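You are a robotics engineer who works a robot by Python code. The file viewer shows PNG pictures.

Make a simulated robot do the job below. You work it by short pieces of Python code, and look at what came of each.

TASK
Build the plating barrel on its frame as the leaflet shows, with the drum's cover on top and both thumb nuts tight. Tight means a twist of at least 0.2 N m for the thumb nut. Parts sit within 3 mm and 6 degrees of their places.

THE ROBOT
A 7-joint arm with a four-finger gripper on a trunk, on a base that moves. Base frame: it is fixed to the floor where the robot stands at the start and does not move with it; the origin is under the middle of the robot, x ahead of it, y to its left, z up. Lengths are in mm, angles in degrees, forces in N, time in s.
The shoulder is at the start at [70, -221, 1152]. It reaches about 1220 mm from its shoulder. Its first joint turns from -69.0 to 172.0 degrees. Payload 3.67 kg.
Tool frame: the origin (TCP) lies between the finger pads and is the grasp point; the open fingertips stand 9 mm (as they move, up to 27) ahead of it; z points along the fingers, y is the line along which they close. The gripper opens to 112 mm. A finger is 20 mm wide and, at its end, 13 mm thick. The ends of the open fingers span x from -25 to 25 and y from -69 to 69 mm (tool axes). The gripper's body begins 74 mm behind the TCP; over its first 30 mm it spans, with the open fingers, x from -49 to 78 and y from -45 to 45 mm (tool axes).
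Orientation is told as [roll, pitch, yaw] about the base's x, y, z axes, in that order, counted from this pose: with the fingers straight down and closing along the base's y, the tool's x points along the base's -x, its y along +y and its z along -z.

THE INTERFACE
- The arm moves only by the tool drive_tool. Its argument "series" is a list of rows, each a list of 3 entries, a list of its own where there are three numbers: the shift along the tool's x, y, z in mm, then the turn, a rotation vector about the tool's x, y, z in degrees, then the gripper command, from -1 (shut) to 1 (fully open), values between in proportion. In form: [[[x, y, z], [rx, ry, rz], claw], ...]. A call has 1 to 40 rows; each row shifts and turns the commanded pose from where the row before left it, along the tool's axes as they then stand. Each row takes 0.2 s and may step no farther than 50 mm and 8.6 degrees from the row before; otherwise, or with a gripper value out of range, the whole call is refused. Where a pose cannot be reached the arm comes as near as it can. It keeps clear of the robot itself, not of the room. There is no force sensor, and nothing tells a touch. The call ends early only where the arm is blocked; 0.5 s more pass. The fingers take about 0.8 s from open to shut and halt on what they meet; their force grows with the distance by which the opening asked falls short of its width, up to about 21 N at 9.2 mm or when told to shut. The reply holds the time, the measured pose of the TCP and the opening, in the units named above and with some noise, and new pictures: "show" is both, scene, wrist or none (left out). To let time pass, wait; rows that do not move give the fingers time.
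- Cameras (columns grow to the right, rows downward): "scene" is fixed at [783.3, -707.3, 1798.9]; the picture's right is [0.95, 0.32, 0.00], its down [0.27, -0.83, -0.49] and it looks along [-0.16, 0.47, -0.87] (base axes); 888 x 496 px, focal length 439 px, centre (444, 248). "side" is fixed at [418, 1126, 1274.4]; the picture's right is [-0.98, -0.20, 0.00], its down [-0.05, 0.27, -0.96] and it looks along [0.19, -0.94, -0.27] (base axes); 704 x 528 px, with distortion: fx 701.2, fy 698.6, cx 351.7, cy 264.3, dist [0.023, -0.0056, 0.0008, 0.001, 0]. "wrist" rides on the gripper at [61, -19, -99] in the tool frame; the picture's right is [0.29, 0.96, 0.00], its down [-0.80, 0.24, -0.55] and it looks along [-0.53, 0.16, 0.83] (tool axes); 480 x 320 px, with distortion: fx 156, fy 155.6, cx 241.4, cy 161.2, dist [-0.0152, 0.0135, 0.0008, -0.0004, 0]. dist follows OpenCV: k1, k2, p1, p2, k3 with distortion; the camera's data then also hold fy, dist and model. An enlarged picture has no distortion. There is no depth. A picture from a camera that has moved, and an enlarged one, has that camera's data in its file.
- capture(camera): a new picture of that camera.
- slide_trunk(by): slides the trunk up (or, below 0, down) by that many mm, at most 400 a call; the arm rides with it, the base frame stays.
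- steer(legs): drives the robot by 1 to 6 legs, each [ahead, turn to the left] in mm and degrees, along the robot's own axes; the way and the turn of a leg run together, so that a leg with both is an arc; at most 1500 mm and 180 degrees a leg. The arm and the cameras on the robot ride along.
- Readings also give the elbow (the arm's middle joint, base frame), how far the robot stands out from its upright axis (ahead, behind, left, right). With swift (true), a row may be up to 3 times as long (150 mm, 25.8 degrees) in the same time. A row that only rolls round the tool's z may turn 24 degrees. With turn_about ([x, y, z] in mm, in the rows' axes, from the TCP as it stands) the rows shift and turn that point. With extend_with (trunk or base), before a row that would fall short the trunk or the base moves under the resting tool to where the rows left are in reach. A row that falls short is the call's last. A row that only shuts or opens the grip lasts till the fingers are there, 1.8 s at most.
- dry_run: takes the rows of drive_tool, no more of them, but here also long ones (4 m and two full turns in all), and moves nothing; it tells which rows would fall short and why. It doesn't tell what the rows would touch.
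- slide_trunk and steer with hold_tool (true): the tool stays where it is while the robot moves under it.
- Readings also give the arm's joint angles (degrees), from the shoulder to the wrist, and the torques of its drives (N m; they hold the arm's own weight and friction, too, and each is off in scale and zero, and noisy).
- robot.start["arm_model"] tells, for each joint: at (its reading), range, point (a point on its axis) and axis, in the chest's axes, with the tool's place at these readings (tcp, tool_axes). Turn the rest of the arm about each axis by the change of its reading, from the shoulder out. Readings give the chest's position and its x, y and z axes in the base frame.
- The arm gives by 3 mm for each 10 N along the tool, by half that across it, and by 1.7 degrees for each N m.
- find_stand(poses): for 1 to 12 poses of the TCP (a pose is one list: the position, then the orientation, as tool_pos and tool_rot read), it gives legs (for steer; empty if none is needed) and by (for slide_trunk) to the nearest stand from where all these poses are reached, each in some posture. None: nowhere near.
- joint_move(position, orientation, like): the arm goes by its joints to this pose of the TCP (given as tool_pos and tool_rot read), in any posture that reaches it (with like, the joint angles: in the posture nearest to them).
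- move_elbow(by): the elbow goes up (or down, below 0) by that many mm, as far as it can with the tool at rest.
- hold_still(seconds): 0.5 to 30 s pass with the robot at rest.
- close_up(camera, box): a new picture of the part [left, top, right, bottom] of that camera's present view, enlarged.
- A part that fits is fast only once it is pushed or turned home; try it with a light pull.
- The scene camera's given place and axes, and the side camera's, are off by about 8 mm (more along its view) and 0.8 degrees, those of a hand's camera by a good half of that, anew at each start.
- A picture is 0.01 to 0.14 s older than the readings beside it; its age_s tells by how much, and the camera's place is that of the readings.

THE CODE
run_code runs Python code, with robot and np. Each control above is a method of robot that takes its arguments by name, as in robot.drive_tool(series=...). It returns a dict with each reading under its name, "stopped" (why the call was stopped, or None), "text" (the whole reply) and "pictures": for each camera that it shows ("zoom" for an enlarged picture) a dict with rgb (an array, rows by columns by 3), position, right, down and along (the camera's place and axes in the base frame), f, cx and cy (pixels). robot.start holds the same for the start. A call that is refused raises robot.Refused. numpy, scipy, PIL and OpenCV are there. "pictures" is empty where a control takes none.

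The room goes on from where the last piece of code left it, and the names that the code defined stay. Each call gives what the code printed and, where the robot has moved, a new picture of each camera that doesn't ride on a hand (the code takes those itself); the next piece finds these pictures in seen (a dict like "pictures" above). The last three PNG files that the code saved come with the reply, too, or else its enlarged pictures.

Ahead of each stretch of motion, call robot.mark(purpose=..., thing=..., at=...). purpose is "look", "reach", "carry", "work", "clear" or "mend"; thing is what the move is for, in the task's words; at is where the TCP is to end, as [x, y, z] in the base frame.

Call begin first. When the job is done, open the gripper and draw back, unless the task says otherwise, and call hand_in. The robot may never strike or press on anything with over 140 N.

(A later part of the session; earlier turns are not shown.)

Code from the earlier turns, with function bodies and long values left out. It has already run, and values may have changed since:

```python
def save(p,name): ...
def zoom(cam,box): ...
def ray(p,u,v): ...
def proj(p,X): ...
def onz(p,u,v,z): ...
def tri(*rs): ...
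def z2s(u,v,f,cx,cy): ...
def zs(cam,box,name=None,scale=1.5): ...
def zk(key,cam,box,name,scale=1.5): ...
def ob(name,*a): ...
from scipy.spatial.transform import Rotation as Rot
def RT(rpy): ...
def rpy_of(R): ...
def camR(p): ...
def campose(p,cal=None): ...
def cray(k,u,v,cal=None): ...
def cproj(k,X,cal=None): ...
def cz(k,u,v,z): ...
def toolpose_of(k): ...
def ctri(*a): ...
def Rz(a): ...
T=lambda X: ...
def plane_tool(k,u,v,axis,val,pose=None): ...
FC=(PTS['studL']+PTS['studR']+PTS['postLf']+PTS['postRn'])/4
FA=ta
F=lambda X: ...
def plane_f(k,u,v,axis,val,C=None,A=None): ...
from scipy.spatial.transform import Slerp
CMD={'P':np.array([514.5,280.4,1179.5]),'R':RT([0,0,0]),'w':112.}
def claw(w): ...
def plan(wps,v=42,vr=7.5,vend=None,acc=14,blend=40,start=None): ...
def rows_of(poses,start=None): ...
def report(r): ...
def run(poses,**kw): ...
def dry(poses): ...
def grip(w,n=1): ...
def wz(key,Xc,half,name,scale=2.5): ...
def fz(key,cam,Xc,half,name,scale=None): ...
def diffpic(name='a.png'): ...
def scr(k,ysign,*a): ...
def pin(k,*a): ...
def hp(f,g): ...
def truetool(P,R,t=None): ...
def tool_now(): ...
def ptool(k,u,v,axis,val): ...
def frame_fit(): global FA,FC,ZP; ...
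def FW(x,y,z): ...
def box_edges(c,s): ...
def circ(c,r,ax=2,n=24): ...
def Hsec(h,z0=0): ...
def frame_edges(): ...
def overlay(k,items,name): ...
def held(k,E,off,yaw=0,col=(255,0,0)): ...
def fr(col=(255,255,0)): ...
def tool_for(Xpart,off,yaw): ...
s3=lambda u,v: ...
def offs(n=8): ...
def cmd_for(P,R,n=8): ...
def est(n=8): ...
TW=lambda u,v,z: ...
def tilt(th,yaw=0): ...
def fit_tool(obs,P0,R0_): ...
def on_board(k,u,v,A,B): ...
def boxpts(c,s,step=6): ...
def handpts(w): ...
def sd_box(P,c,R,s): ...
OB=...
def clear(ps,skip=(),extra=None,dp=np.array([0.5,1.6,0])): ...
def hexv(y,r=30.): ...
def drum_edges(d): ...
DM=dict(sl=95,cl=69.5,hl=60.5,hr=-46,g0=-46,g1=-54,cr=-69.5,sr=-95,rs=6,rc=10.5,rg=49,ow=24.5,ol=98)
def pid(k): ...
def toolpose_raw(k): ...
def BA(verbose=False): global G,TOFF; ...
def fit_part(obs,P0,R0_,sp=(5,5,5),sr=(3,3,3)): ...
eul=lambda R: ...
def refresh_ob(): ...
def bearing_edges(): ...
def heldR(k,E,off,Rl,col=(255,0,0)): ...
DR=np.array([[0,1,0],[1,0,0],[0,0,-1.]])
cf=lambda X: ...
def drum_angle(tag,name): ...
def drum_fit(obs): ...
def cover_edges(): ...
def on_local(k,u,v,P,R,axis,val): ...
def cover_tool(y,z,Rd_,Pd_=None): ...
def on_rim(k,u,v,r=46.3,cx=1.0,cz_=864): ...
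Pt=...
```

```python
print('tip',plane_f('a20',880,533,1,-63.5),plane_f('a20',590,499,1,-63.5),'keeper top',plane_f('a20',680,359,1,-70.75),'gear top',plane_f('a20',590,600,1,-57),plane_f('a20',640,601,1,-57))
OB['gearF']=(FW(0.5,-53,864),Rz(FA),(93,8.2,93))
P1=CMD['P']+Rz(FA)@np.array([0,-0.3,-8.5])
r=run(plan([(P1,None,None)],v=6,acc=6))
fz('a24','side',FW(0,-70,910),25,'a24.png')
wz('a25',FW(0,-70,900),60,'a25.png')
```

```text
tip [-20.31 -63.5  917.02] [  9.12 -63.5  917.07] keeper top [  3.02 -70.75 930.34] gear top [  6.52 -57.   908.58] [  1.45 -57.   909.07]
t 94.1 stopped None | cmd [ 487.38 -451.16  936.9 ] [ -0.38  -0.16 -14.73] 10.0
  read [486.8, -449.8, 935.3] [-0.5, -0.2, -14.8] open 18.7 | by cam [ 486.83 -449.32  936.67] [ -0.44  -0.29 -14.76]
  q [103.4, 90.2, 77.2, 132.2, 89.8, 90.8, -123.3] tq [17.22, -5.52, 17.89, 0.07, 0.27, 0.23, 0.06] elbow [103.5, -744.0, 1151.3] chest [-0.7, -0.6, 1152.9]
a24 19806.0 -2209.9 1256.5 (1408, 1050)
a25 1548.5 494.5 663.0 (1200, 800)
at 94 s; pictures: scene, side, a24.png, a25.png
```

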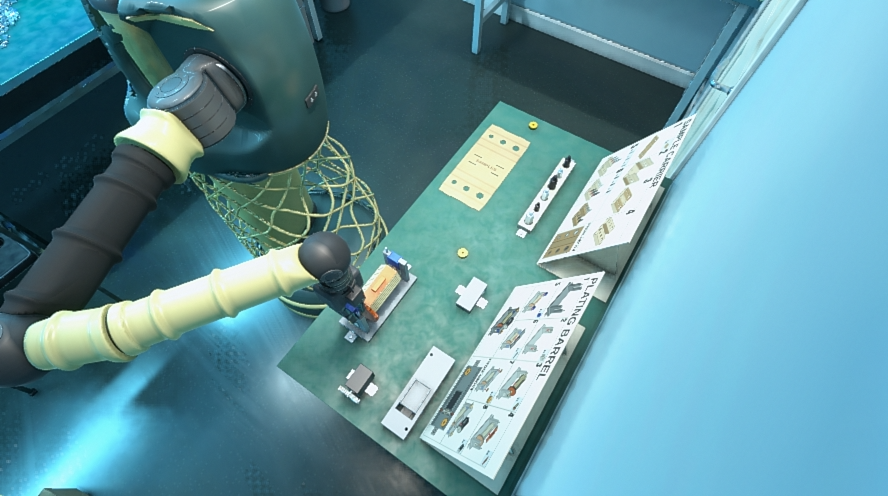

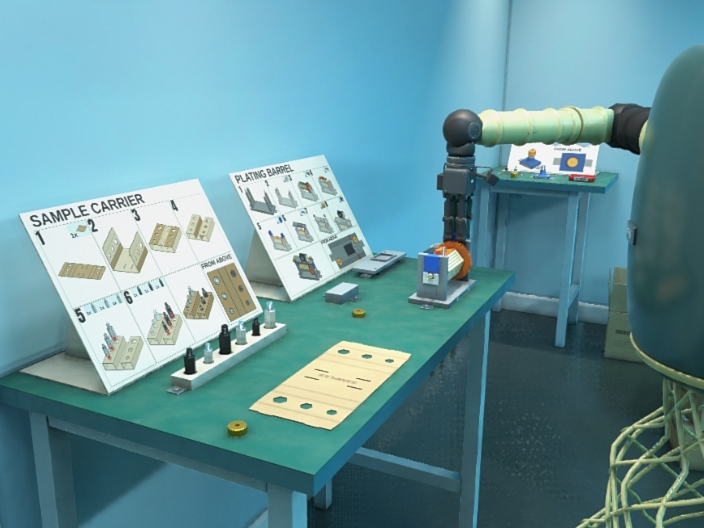

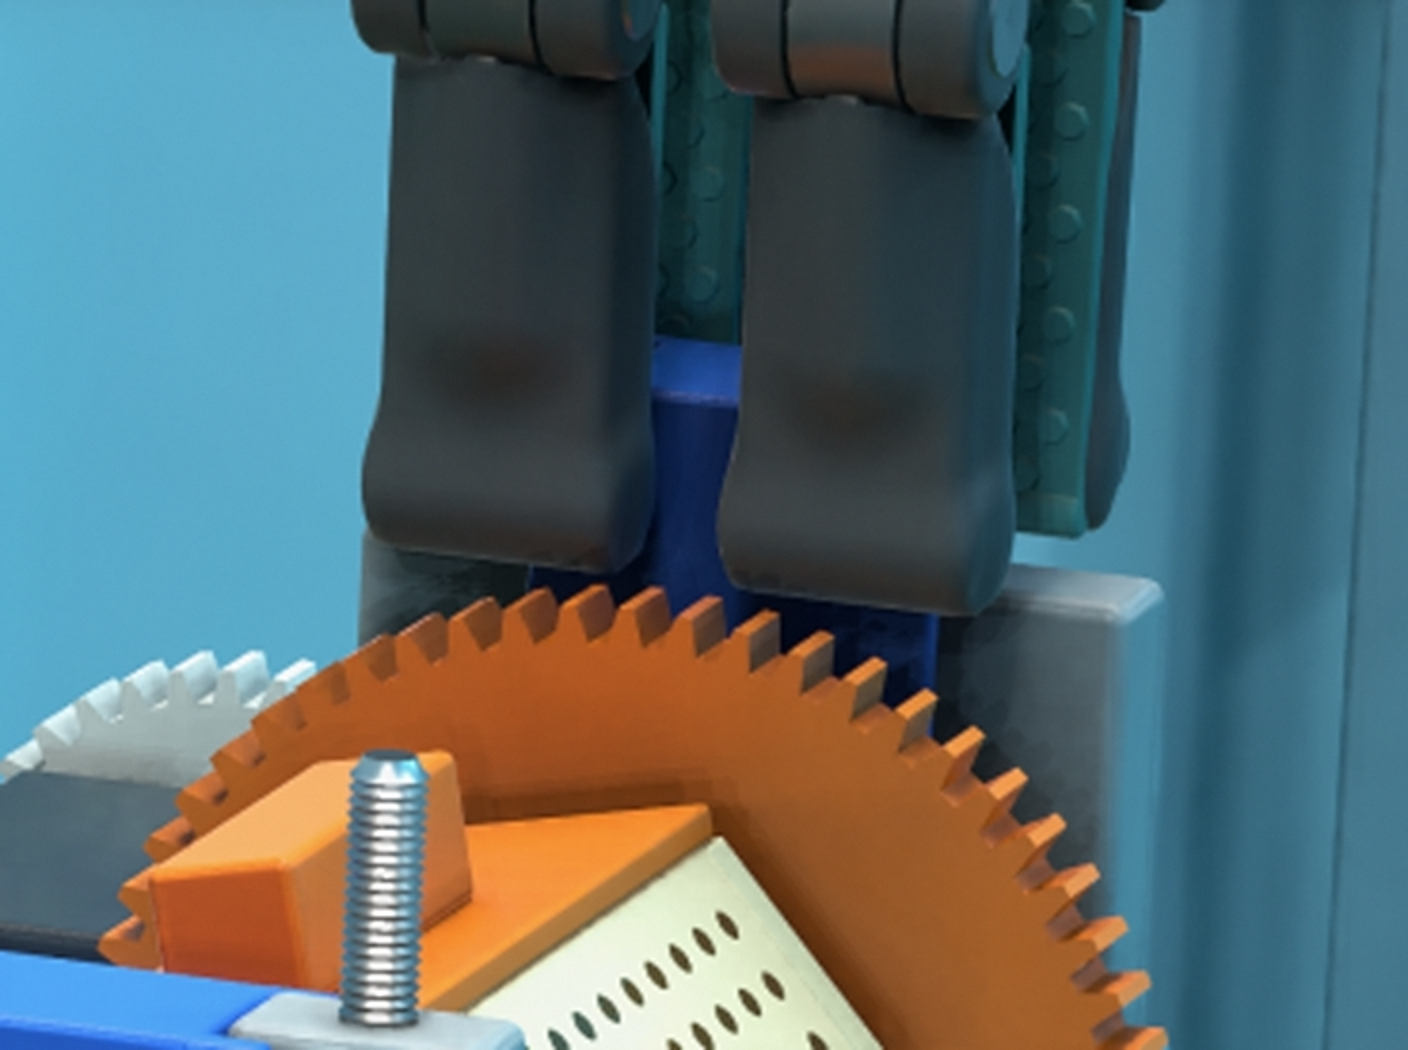

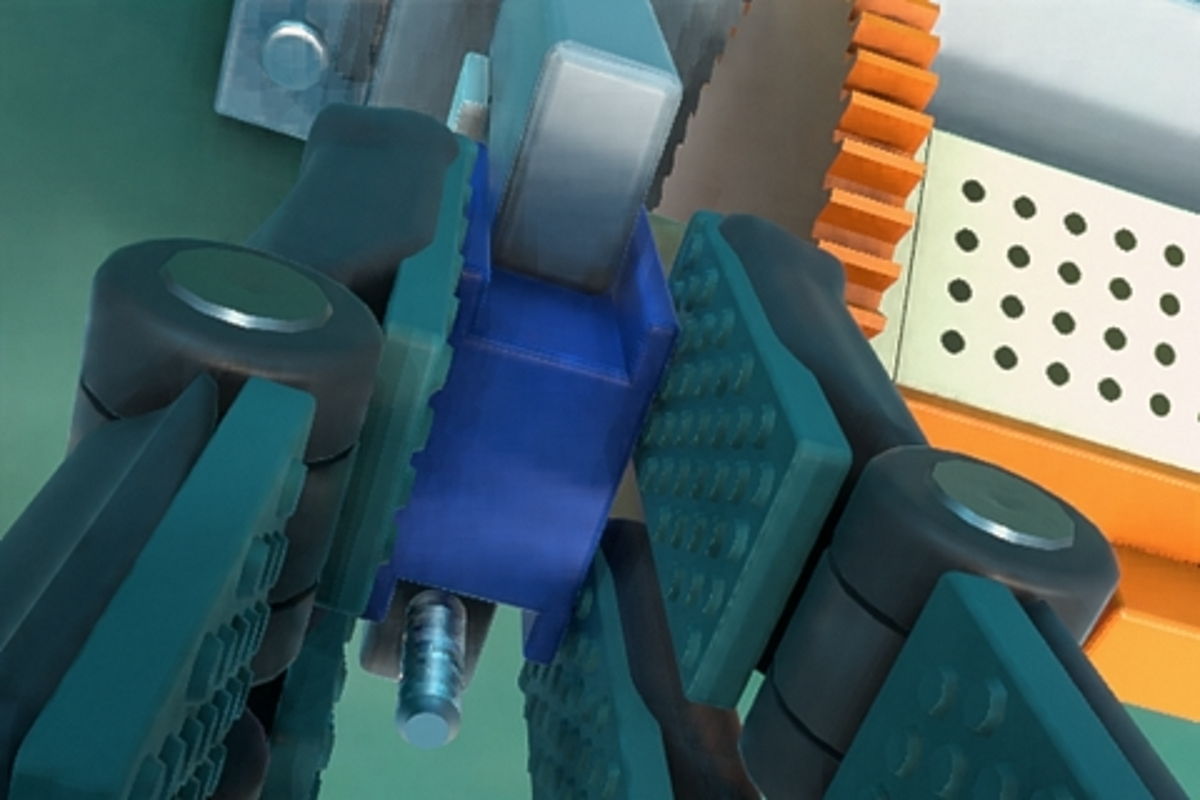

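```python
robot.mark(purpose='clear',thing='keeper',at=CMD['P'].tolist())
r=run(grip(22.5))
fz('a26','side',FW(0,-70,910),25,'a26.png')
wz('a27',FW(0,-70,900),60,'a27.png')
```

```text
t 95.0 stopped None | cmd [ 487.38 -451.16  936.9 ] [ -0.38  -0.16 -14.73] 22.5
  read [486.6, -450.1, 935.6] [-0.4, -0.2, -14.8] open 22.5 | by cam [ 486.67 -449.65  937.  ] [ -0.38  -0.3  -14.77]
  q [103.4, 90.3, 77.2, 132.2, 89.8, 90.7, -123.3] tq [17.22, -6.55, 17.38, -0.04, 0.23, 0.26, 0.07] elbow [102.8, -742.0, 1156.1] chest [-0.8, -0.6, 1152.9]
a26 19806.0 -2209.9 1256.5 (1408, 1050)
a27 1548.5 494.5 663.0 (1200, 800)
at 95 s; pictures: scene, side, a26.png, a27.png
```

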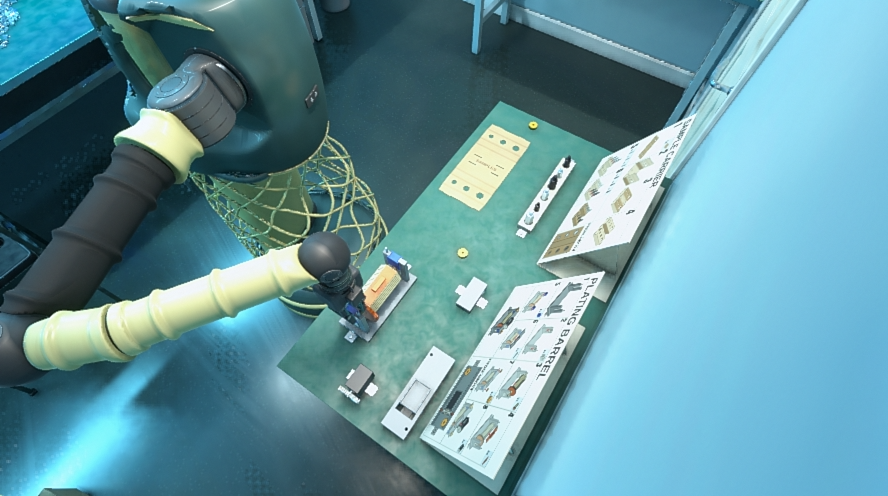

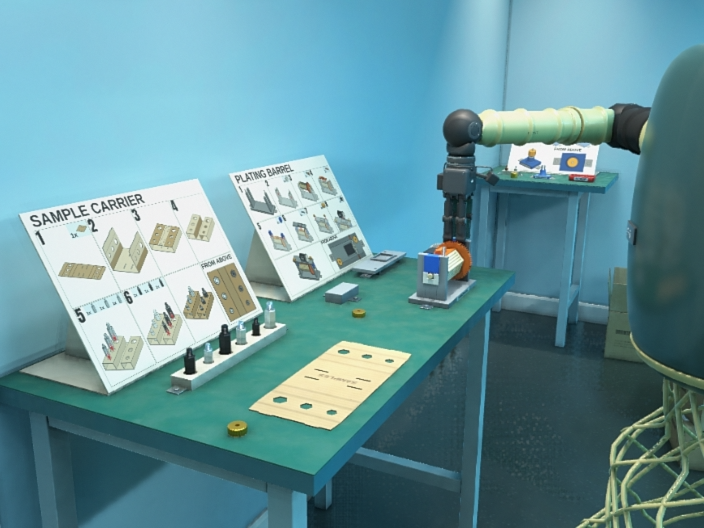

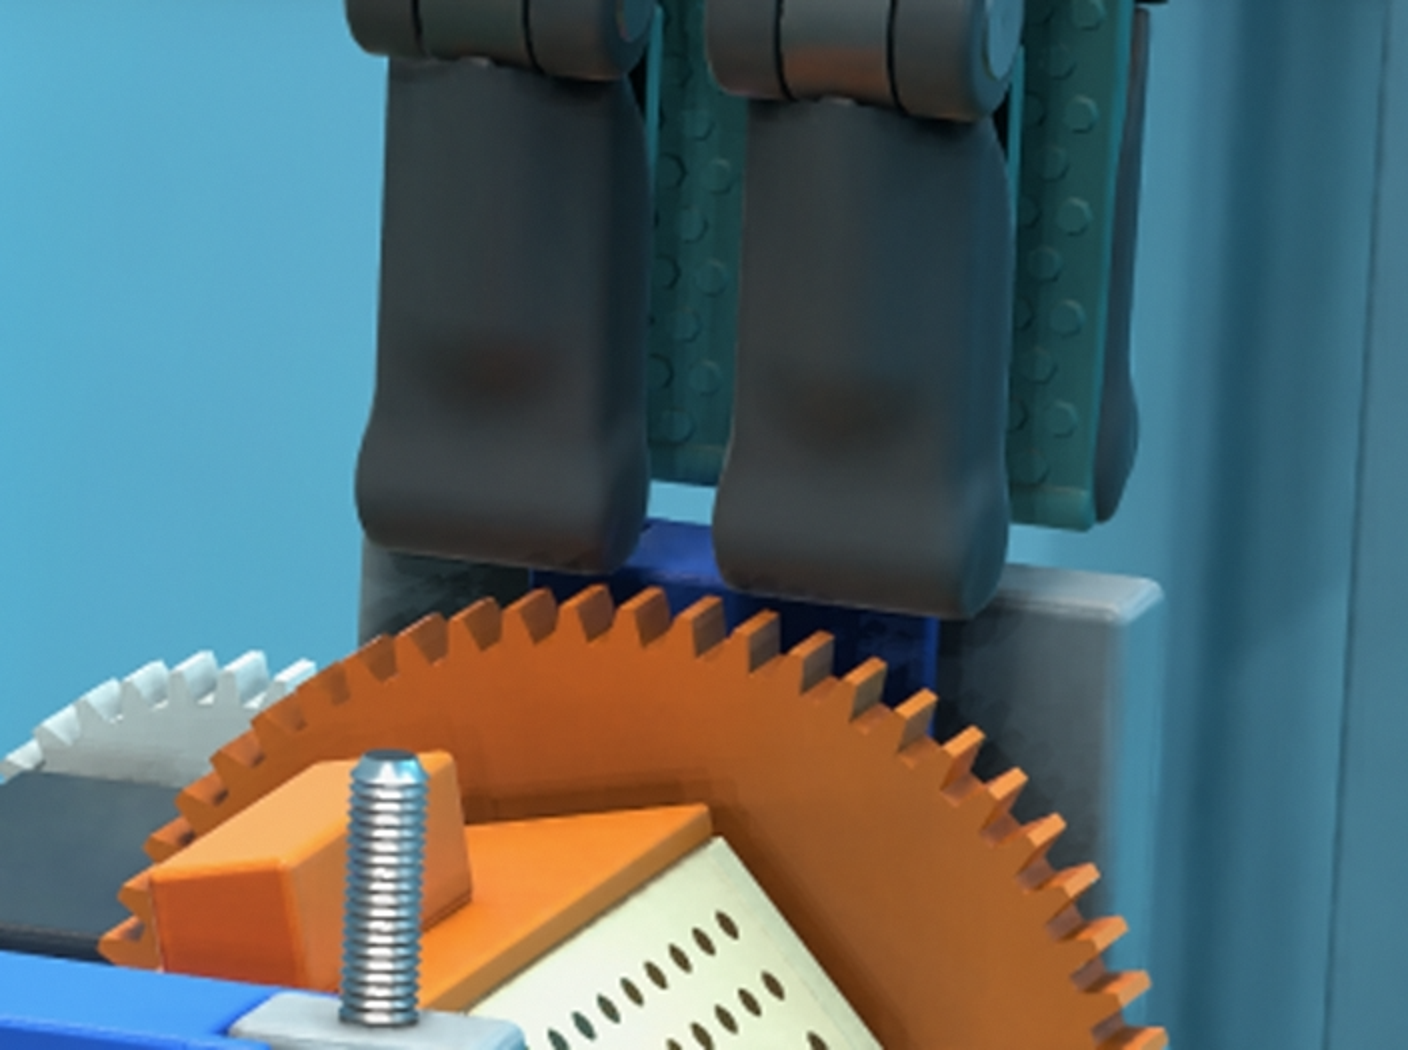

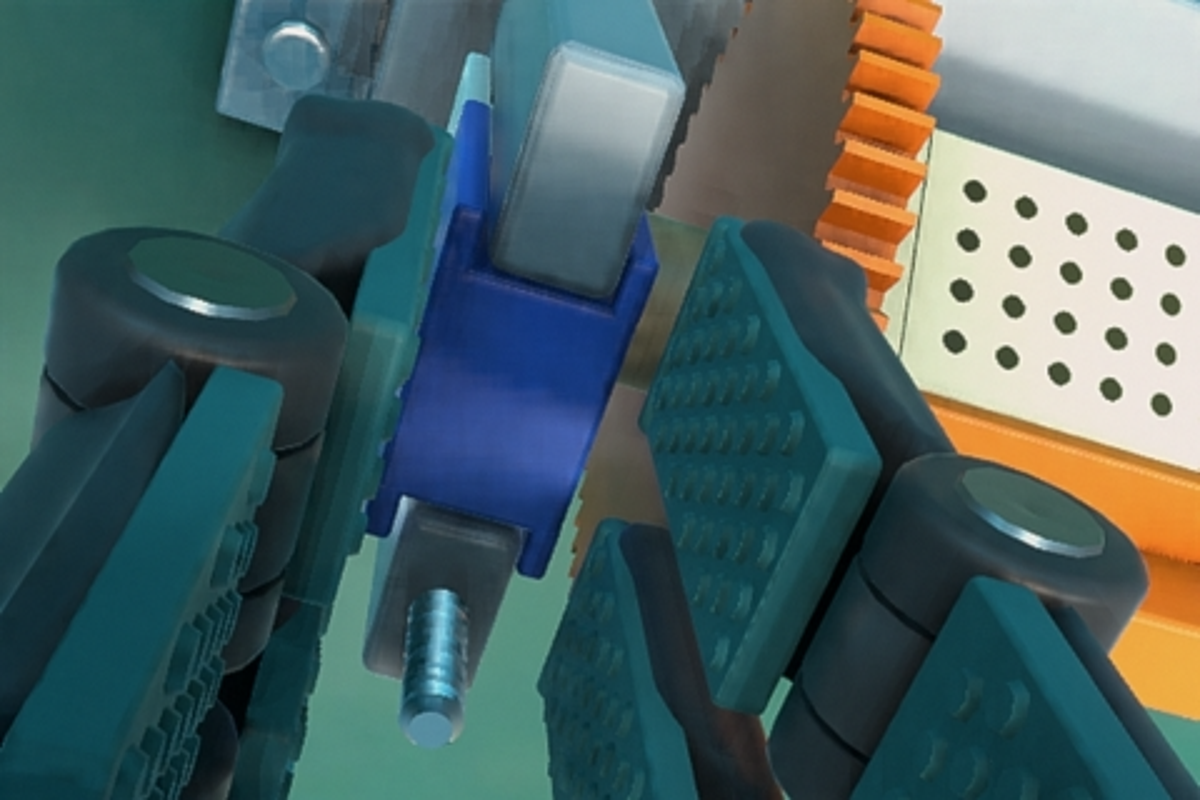

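```python
KEEP2=dict(CMD)
h=25.72
z=fz('a28','side',FW(-10,0,875),34,'a28.png')
obs=[((-29.7,-44.5,0),'a15',1030,437),((-29.7,60.5,0),'a15',838,582),((-14.85,-44.5,h),'a15',928,301),((-14.85,-44.5,h),'a26',722,838),((0,95,0),'a23',637,585),((-29.7,60.5,0),'a23',1236,428),((-29.7,60.5,0),'a21',990,670)]
Pd,Rd=drum_fit(obs)
DM.update(hr=-44.5,g0=-48.5,g1=-56.5,rg=45.3)
overlay('a28',[(drum_edges(DM),Pd,Rd,(255,0,0))],'a28o.png')
```

```text
a28 14390.8 -1290.3 583.1 (1408, 1050)
fit res [0.06 0.3  0.18 0.1  0.07 0.48 0.08]
drum [  0.22  -0.57 864.15] [-0.02 11.88  0.19]
at 95 s; pictures: a28.png, a28o.png
```

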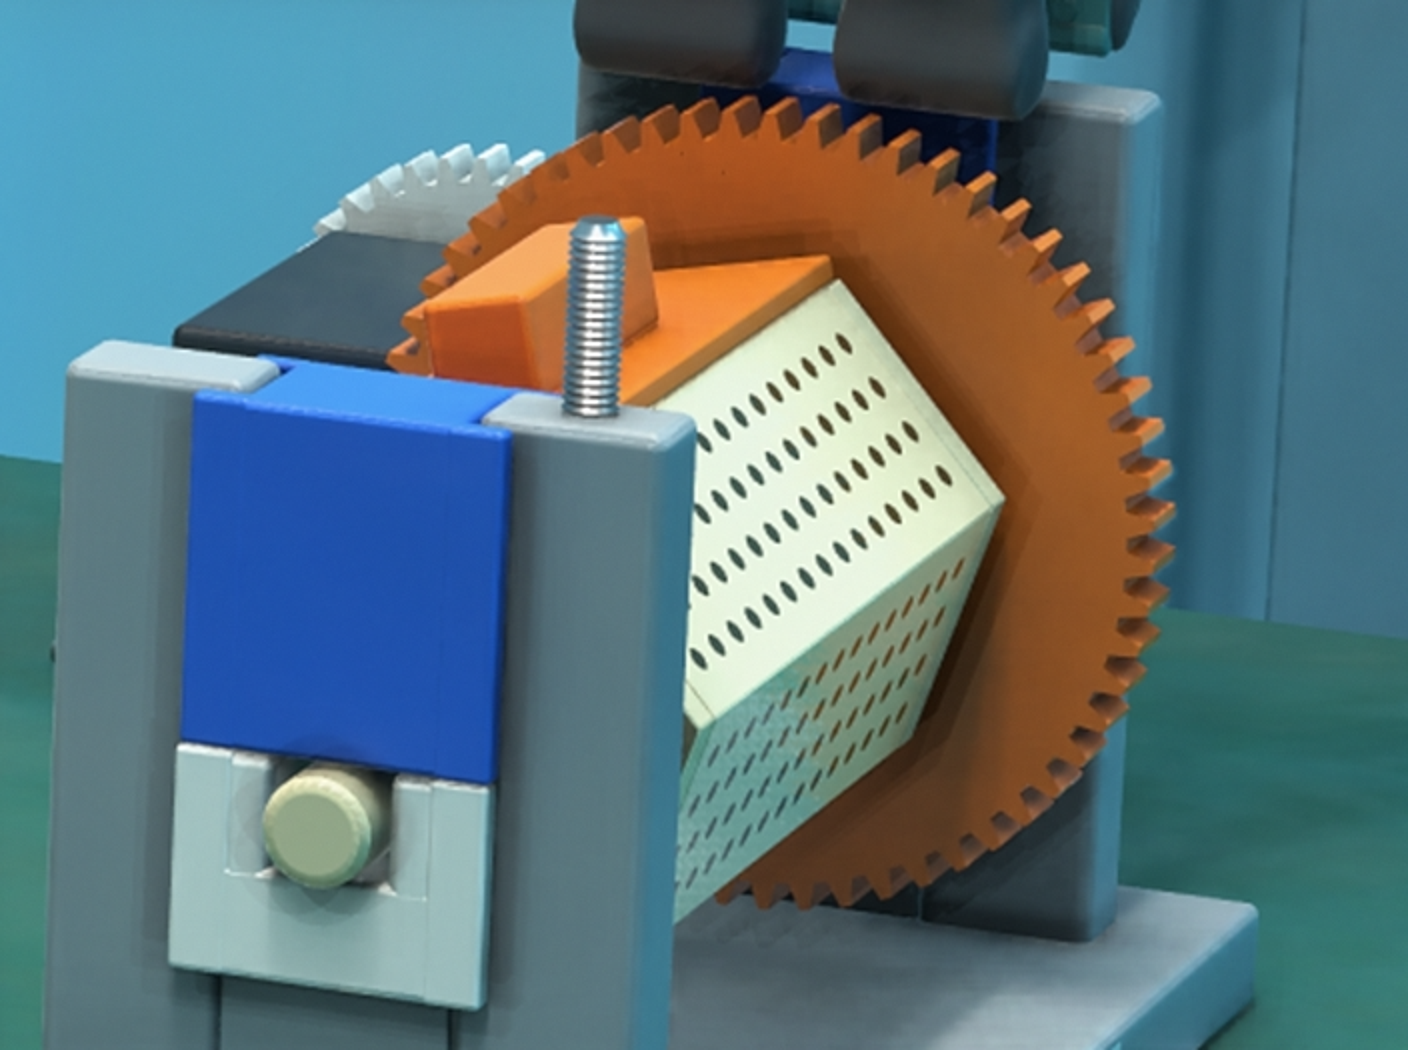

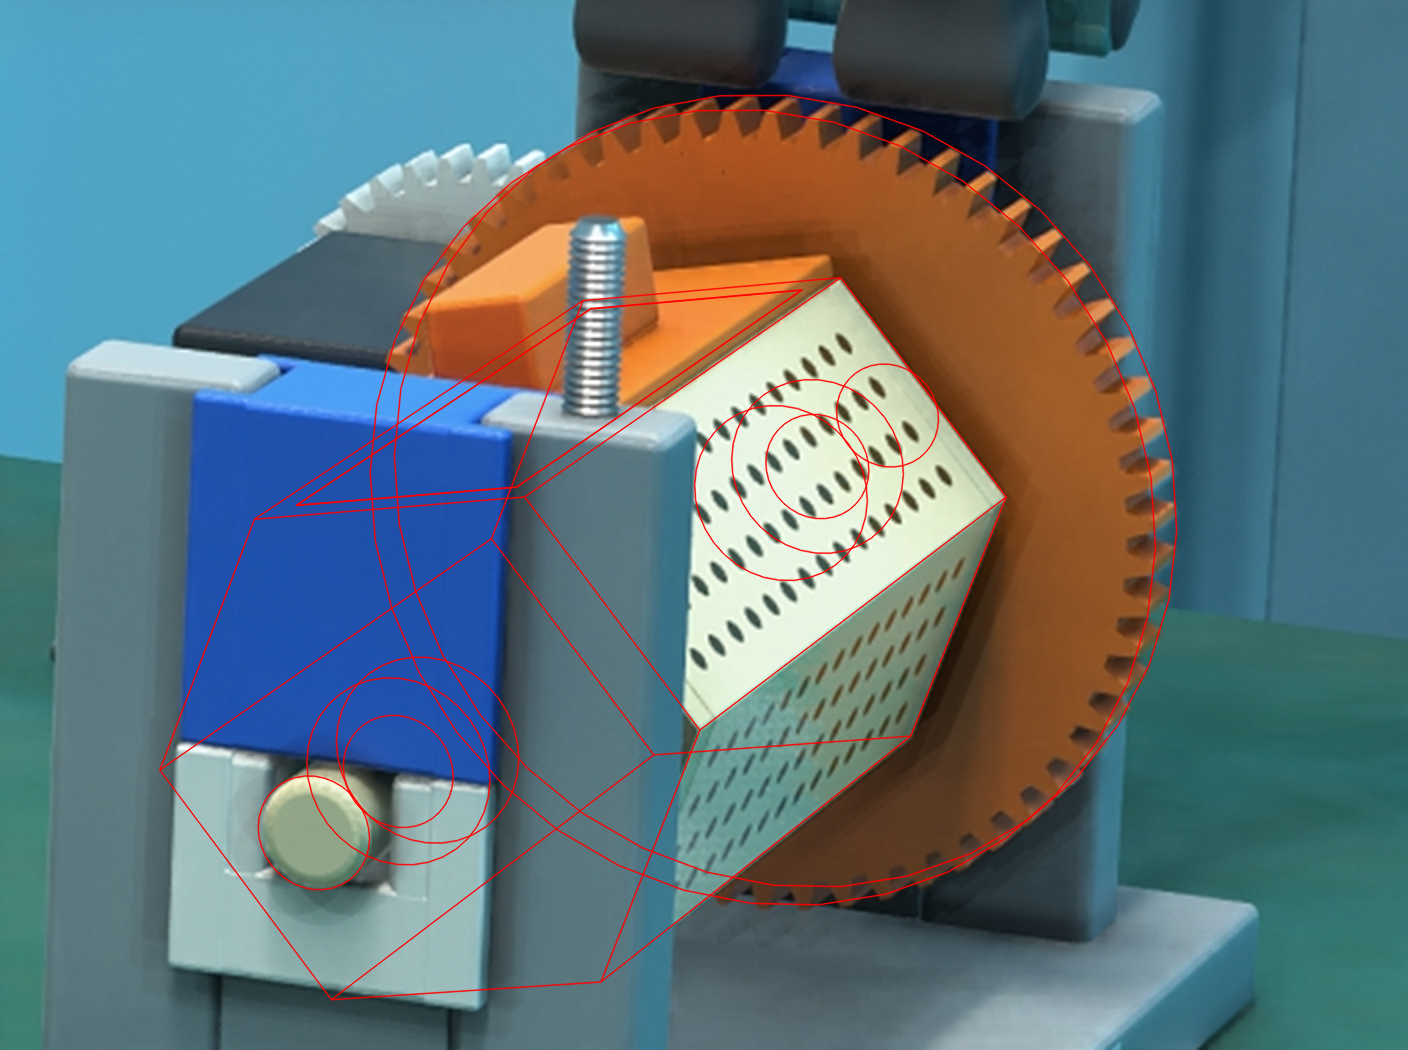

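```python
yF=Rz(FA)@np.array([0,1.,0])
def drum_hand(roll,x=0.3,up=10,y=6):
    Rr=Rot.from_rotvec(yF*np.radians(roll)).as_matrix()
    return FW(x,y,864.1)+Rr@np.array([0,0,up]),Rr@RT([0,0,FA-90])
Pg,Rg=drum_hand(11.5)
Pg,Rg=cmd_for(Pg,Rg)
OB['drumF']=(FW(0.3,8,864.1),Rz(FA),(59.4,105,55))
P0=CMD['P'].copy();up=-Rg[:,2]
Rmid=Slerp([0,1],Rot.from_matrix([CMD['R'],Rg]))(0.85).as_matrix()
ps=plan([(P0+[0,0,30],None,26),(Pg+up*92-yF*8,Rmid,76),(Pg+up*55,Rg,76),(Pg,Rg,74,20)],v=40,vr=8.2,blend=25)
clear(ps,dp=np.array([0,1.0,0.5]));dry(ps)
for p in ps: print(F(p[0]),rpy_of(p[1]),round(p[2],1))
```

```text
clear {'postsR': (18.0, 0), 'studR': (8.5, 0), 'drumF': (2.6, 16), 'gearF': (14.1, 0), 'coverF': (16.9, 16), 'handleF': (22.3, 16)}
17 rows; every row is in reach
[  2.4  -80.35 950.05] [ -0.38  -0.16 -14.73] 24.0
[  2.87 -78.38 966.46] [ -0.57   0.03 -16.66] 27.2
[  4.69 -70.81 966.45] [ -1.37   0.7  -24.11] 32.1
[  6.59 -62.88 966.08] [ -2.29   1.27 -31.92] 37.2
[  8.49 -54.96 965.7 ] [ -3.28   1.72 -39.73] 42.3
[ 10.39 -47.03 965.33] [ -4.32   2.03 -47.56] 47.4
[ 12.29 -39.11 964.95] [ -5.4    2.19 -55.38] 52.6
[ 14.19 -31.18 964.58] [ -6.49   2.21 -63.21] 57.7
[ 16.09 -23.26 964.2 ] [ -7.57   2.08 -71.04] 62.8
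[ 17.99 -15.33 963.83] [ -8.62   1.8  -78.87] 67.9
[ 19.88  -7.41 963.43] [ -9.63   1.38 -86.69] 73.0
[ 19.12  -0.91 954.29] [-10.56   0.83 -94.49] 76.0
[ 15.33   3.19 935.71] [ -11.32    0.24 -101.34] 76.0
[ 12.02   4.79 919.7 ] [ -11.6    -0.02 -104.09] 75.8
[  8.47   5.19 902.48] [ -11.67   -0.09 -104.83] 75.1
[  4.61   5.16 883.83] [ -11.67   -0.09 -104.83] 74.4
[  2.4    5.13 873.14] [ -11.67   -0.09 -104.83] 74.0
at 95 s; pictures: scene, side
```

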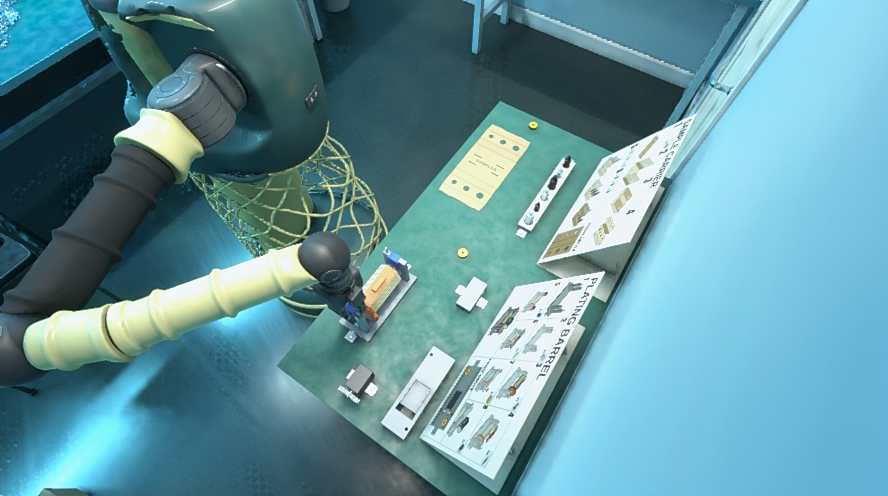

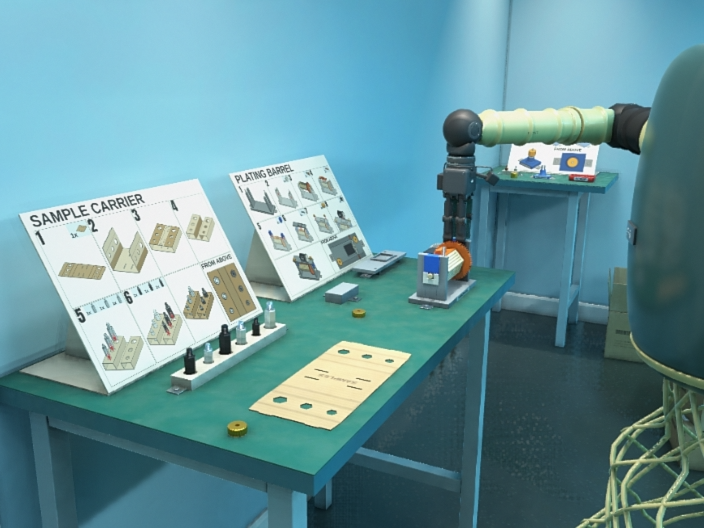

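```python
ps=plan([(P0+[0,0,30],None,22.5),(Pg+up*92-yF*8,Rmid,75),(Pg+up*55,Rg,75),(Pg,Rg,75,20)],v=40,vr=8.2,blend=25)
ps=[(p,R_,(22.5 if w<26 else w)) for p,R_,w in ps]
print([round(p[2],1) for p in ps])
robot.mark(purpose='mend',thing='drum',at=drum_hand(11.5)[0].tolist())
r=run(ps)
wz('a29',FW(0,6,870),110,'a29.png')
fz('a30','side',FW(-5,0,875),40,'a30.png')
print(F(est()[0]),F(tool_now()[0]),F(drum_hand(11.5)[0]))
```

```text
[22.5, 22.5, 29.0, 34.3, 39.7, 45.0, 50.4, 55.7, 61.1, 66.4, 71.8, 75.0, 75.0, 75.0, 75.0, 75.0, 75.0]
t 98.9 stopped None | cmd [ 509.45 -368.58  873.14] [ -11.67   -0.09 -104.83] 75.0
  read [509.9, -369.0, 871.2] [-11.6, -0.2, -104.8] open 74.8 | by cam [ 510.42 -367.87  873.35] [ -11.56   -0.05 -104.7 ]
  q [100.0, 76.9, 71.1, 127.3, 96.8, 86.5, -26.0] tq [25.21, -3.38, 18.21, 1.12, 0.63, 0.36, 0.06] elbow [220.6, -722.0, 1161.9] chest [-1.0, 0.2, 1148.5]
a29 842.75 607.5 459.5 (1200, 800)
a30 12224.4 -937.7 583.1 (1408, 1050)
[  2.34   6.1  873.65] [  2.49   6.03 873.48] [  2.29   6.   873.9 ]
at 99 s; pictures: scene, side, a29.png, a30.png
```

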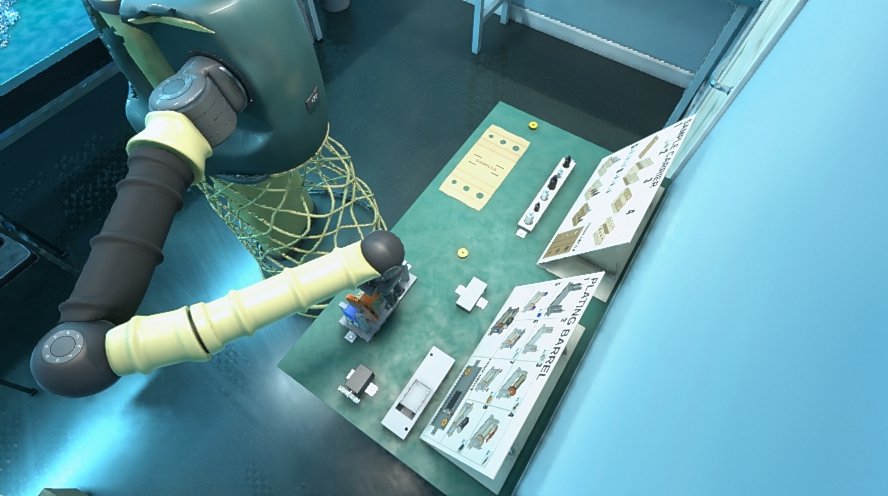

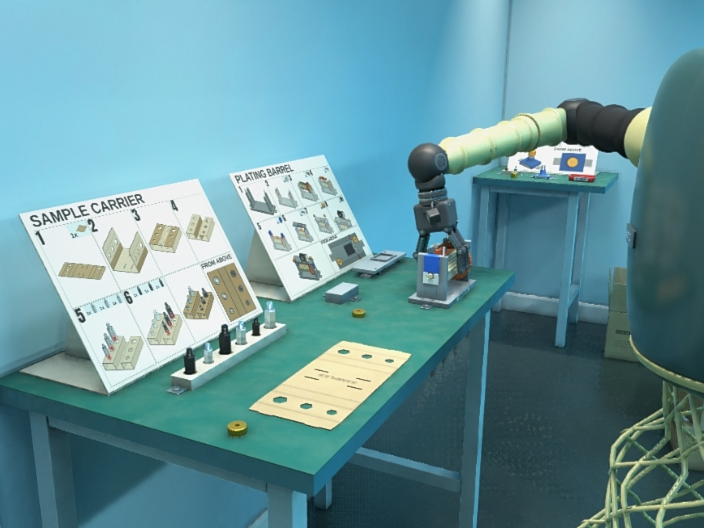

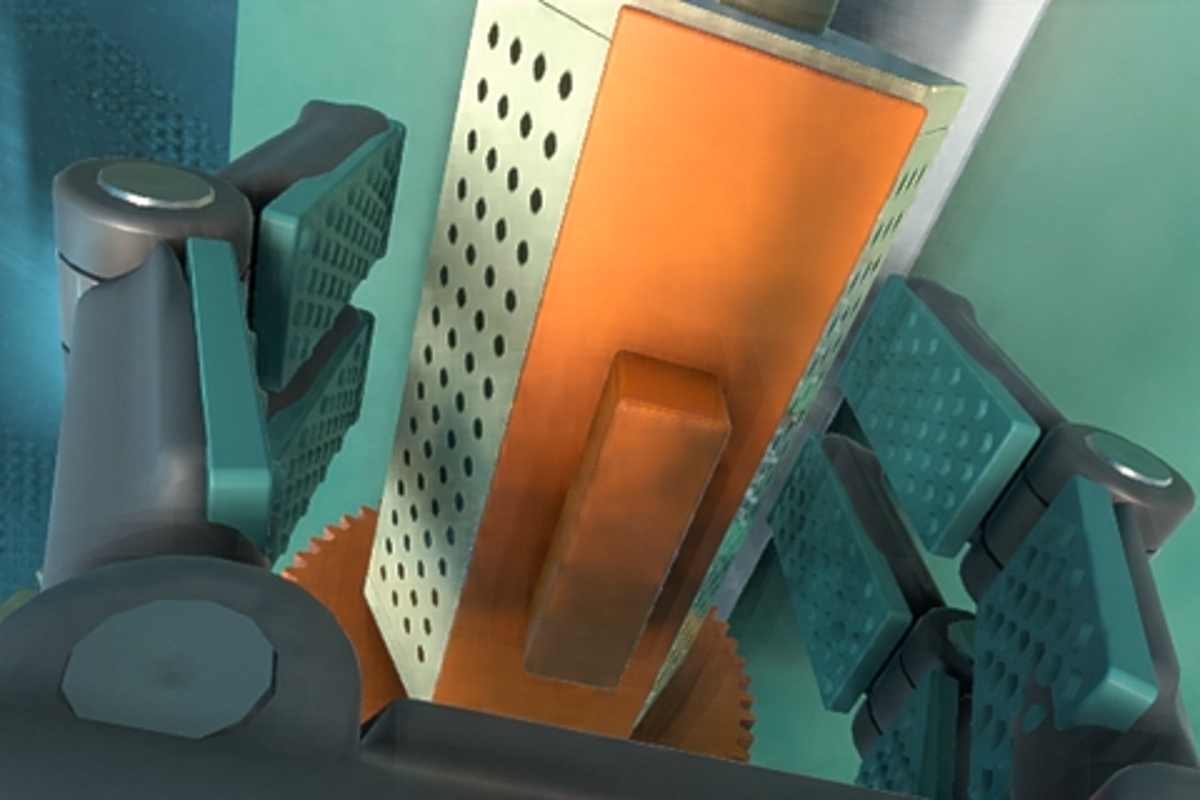

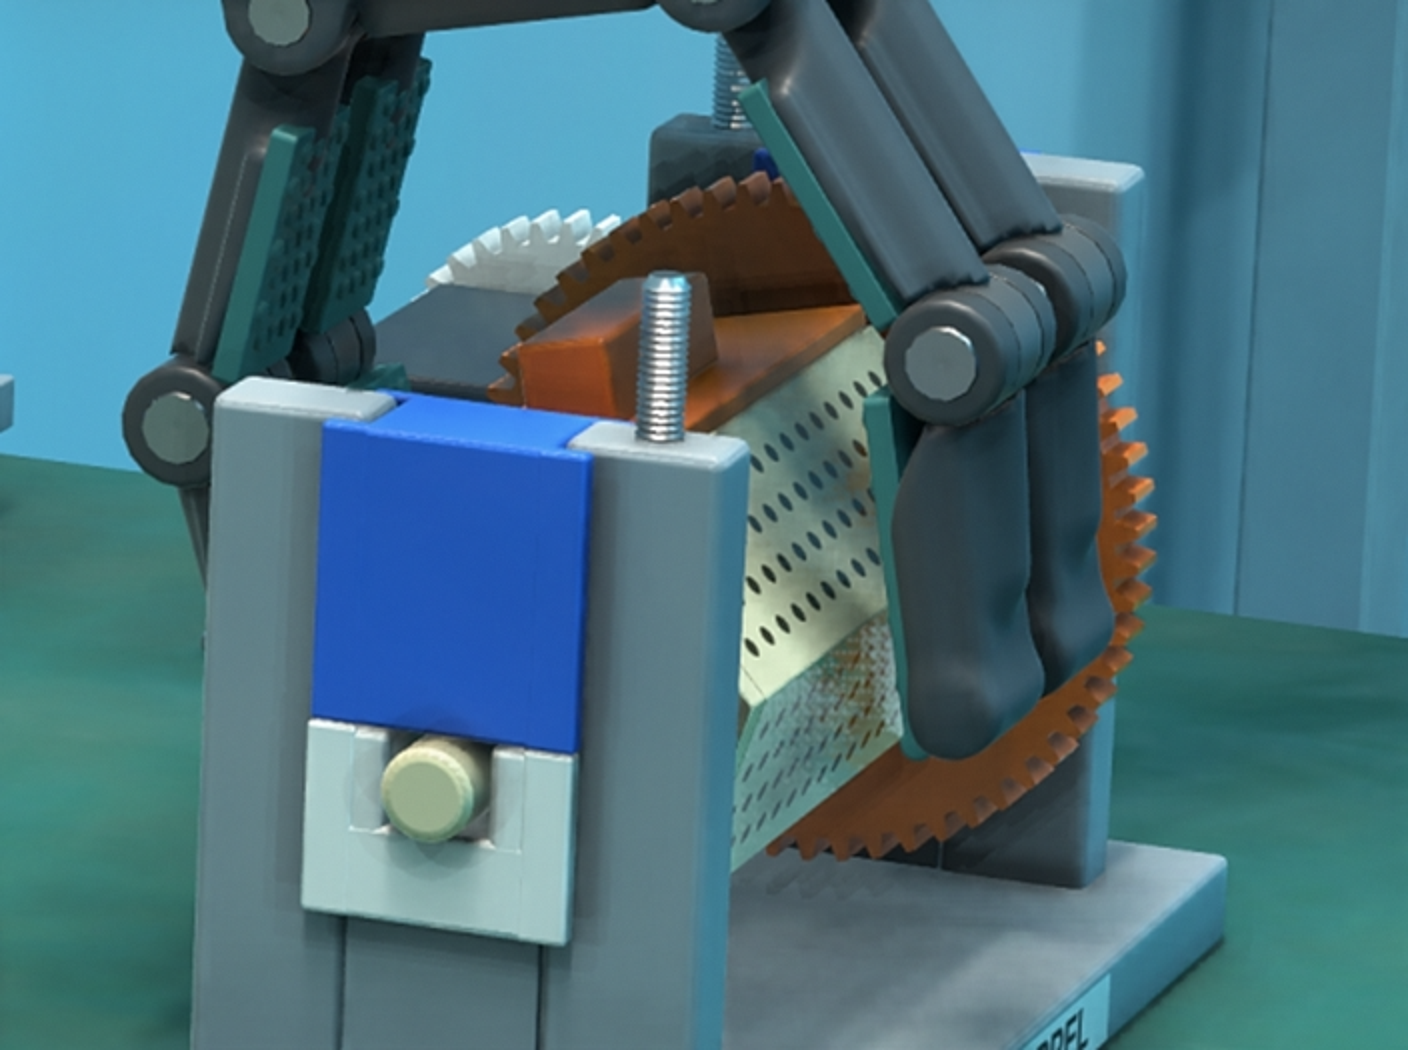

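```python
for n,u,v,zz in [('edge L',477,2,9.6),('edge L2',366,595,9.6),('edge R',965,86,9.6),('edge R2',868,290,9.6),('cov L',622,7,-18.4),('cov R',926,107,-18.4),('cov L2',433,700,-18.4),('cov R2',632,735,-18.4)]:
    print(n,ptool('a29',u,v,2,zz))
fz('a31','side',FW(0,80,864),14,'a31.png')
```

```text
edge L [ 44.35 -30.13   9.6 ]
edge L2 [-52.6 -29.6   9.6]
edge R [52.83 29.27  9.6 ]
edge R2 [25.28 29.85  9.6 ]
cov L [ 51.03 -14.82 -18.4 ]
cov R [ 51.38  14.86 -18.4 ]
cov L2 [-42.8  -14.46 -18.4 ]
cov R2 [-41.76  15.86 -18.4 ]
a31 22182.8 -1833.9 201.3 (1408, 1050)
at 99 s; pictures: a31.png
```

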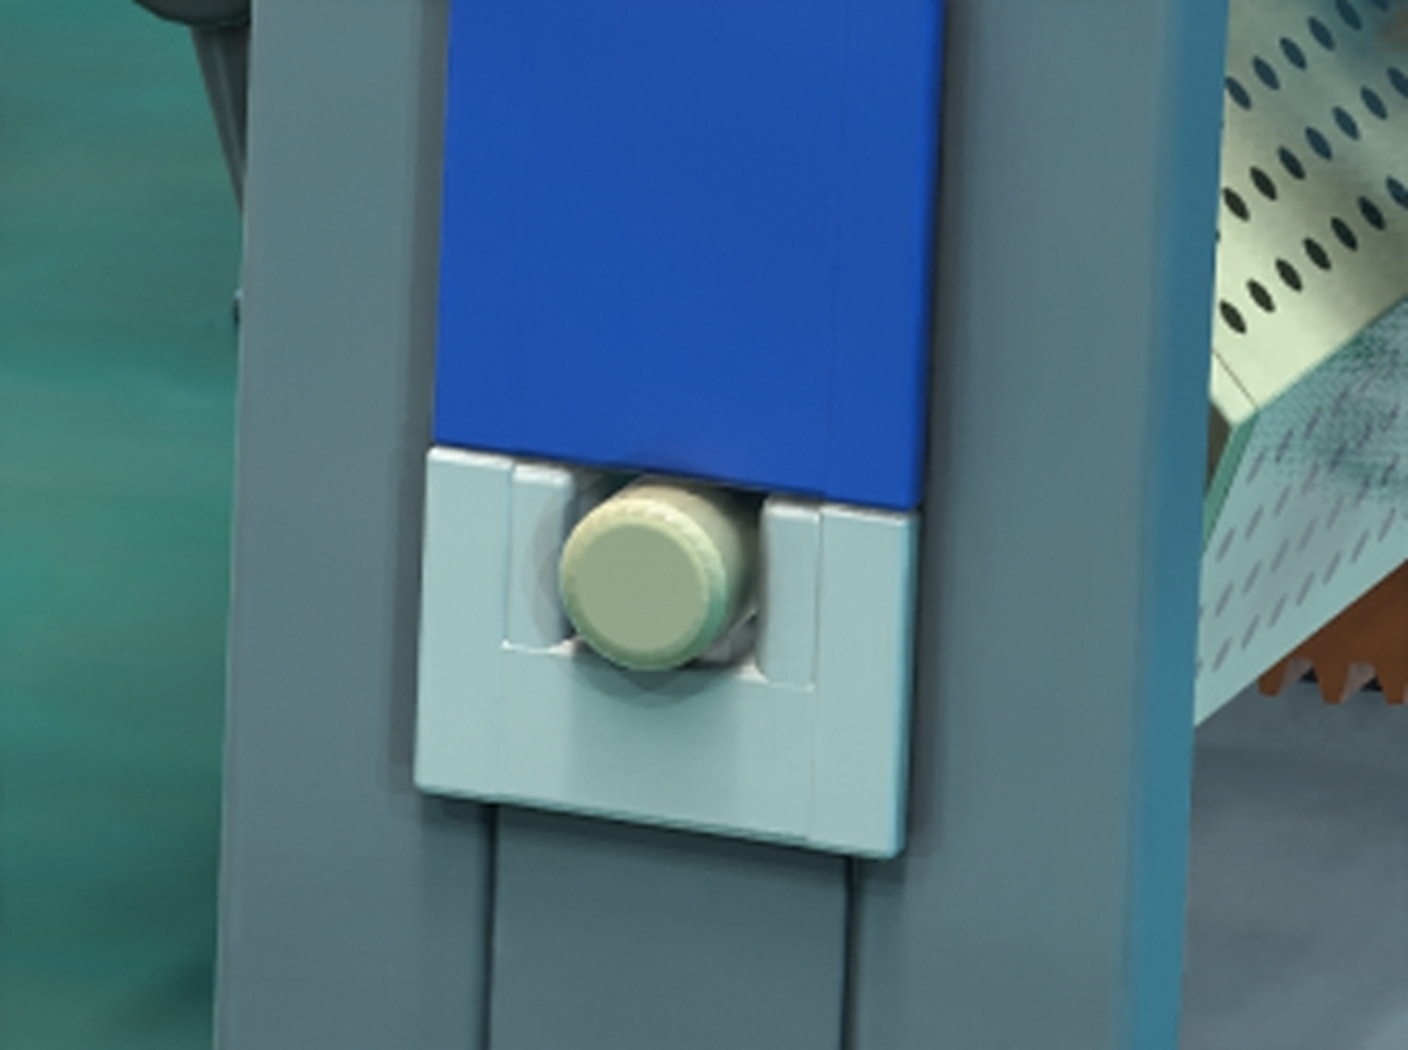

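```python
r=run(grip(52))
C0=CMD['P']+CMD['R'][:,2]*9.6;R0=CMD['R'].copy();P0=CMD['P'].copy()
xF=Rz(FA)@np.array([1.,0,0])
def drum_turn(a,dx=0,dz=0):
    Rr=Rot.from_rotvec(yF*np.radians(a)).as_matrix()
    return (C0+xF*dx+[0,0,dz]+Rr@(P0-C0),Rr@R0,52.0)
ps=[drum_turn(a,dx,dz) for a,dx,dz in [(-1.2,.4,-.1),(-3.8,.7,-.2),(-6.8,.9,-.2),(-9.3,.9,-.2),(-10.6,.9,-.2)]]
r=run(ps)
fz('a32','side',FW(0,80,864),14,'a32.png')
fz('a33','side',FW(-5,0,875),40,'a33.png')
wz('a34',FW(0,25,880),110,'a34.png')
```

```text
t 99.5 stopped None | cmd [ 509.45 -368.58  873.14] [ -11.67   -0.09 -104.83] 52
  read [508.9, -368.0, 872.3] [-11.6, -0.1, -104.8] open 59.0 | by cam [ 510.57 -366.43  873.2 ] [ -11.42   -0.   -104.8 ]
  q [100.1, 76.9, 71.1, 127.3, 96.9, 86.5, -26.1] tq [24.36, -3.59, 17.06, 0.44, 0.39, 0.52, 0.05] elbow [220.6, -722.0, 1161.9] chest [-1.2, 0.3, 1148.5]
t 100.7 stopped None | cmd [ 508.61 -368.35  873.13] [ -2.77 -10.24   0.25] 52.0
  read [508.9, -368.0, 874.3] [-1.0, 0.0, -105.0] open 59.0 | by cam [ 508.88 -367.21  874.36] [ -2.75 -10.44   0.09]
  q [100.8, 79.6, 70.8, 132.8, 86.5, 82.8, -22.0] tq [23.15, -3.88, 16.86, -0.5, -0.18, 0.77, 0.04] elbow [199.5, -727.0, 1162.0] chest [-1.3, 0.3, 1148.4]
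a32 22182.8 -1833.9 201.3 (1408, 1050)
a33 12224.4 -937.7 583.1 (1408, 1050)
a34 842.75 558.75 546.5 (1200, 800)
at 101 s; pictures: scene, side, a32.png, a33.png, a34.png
```

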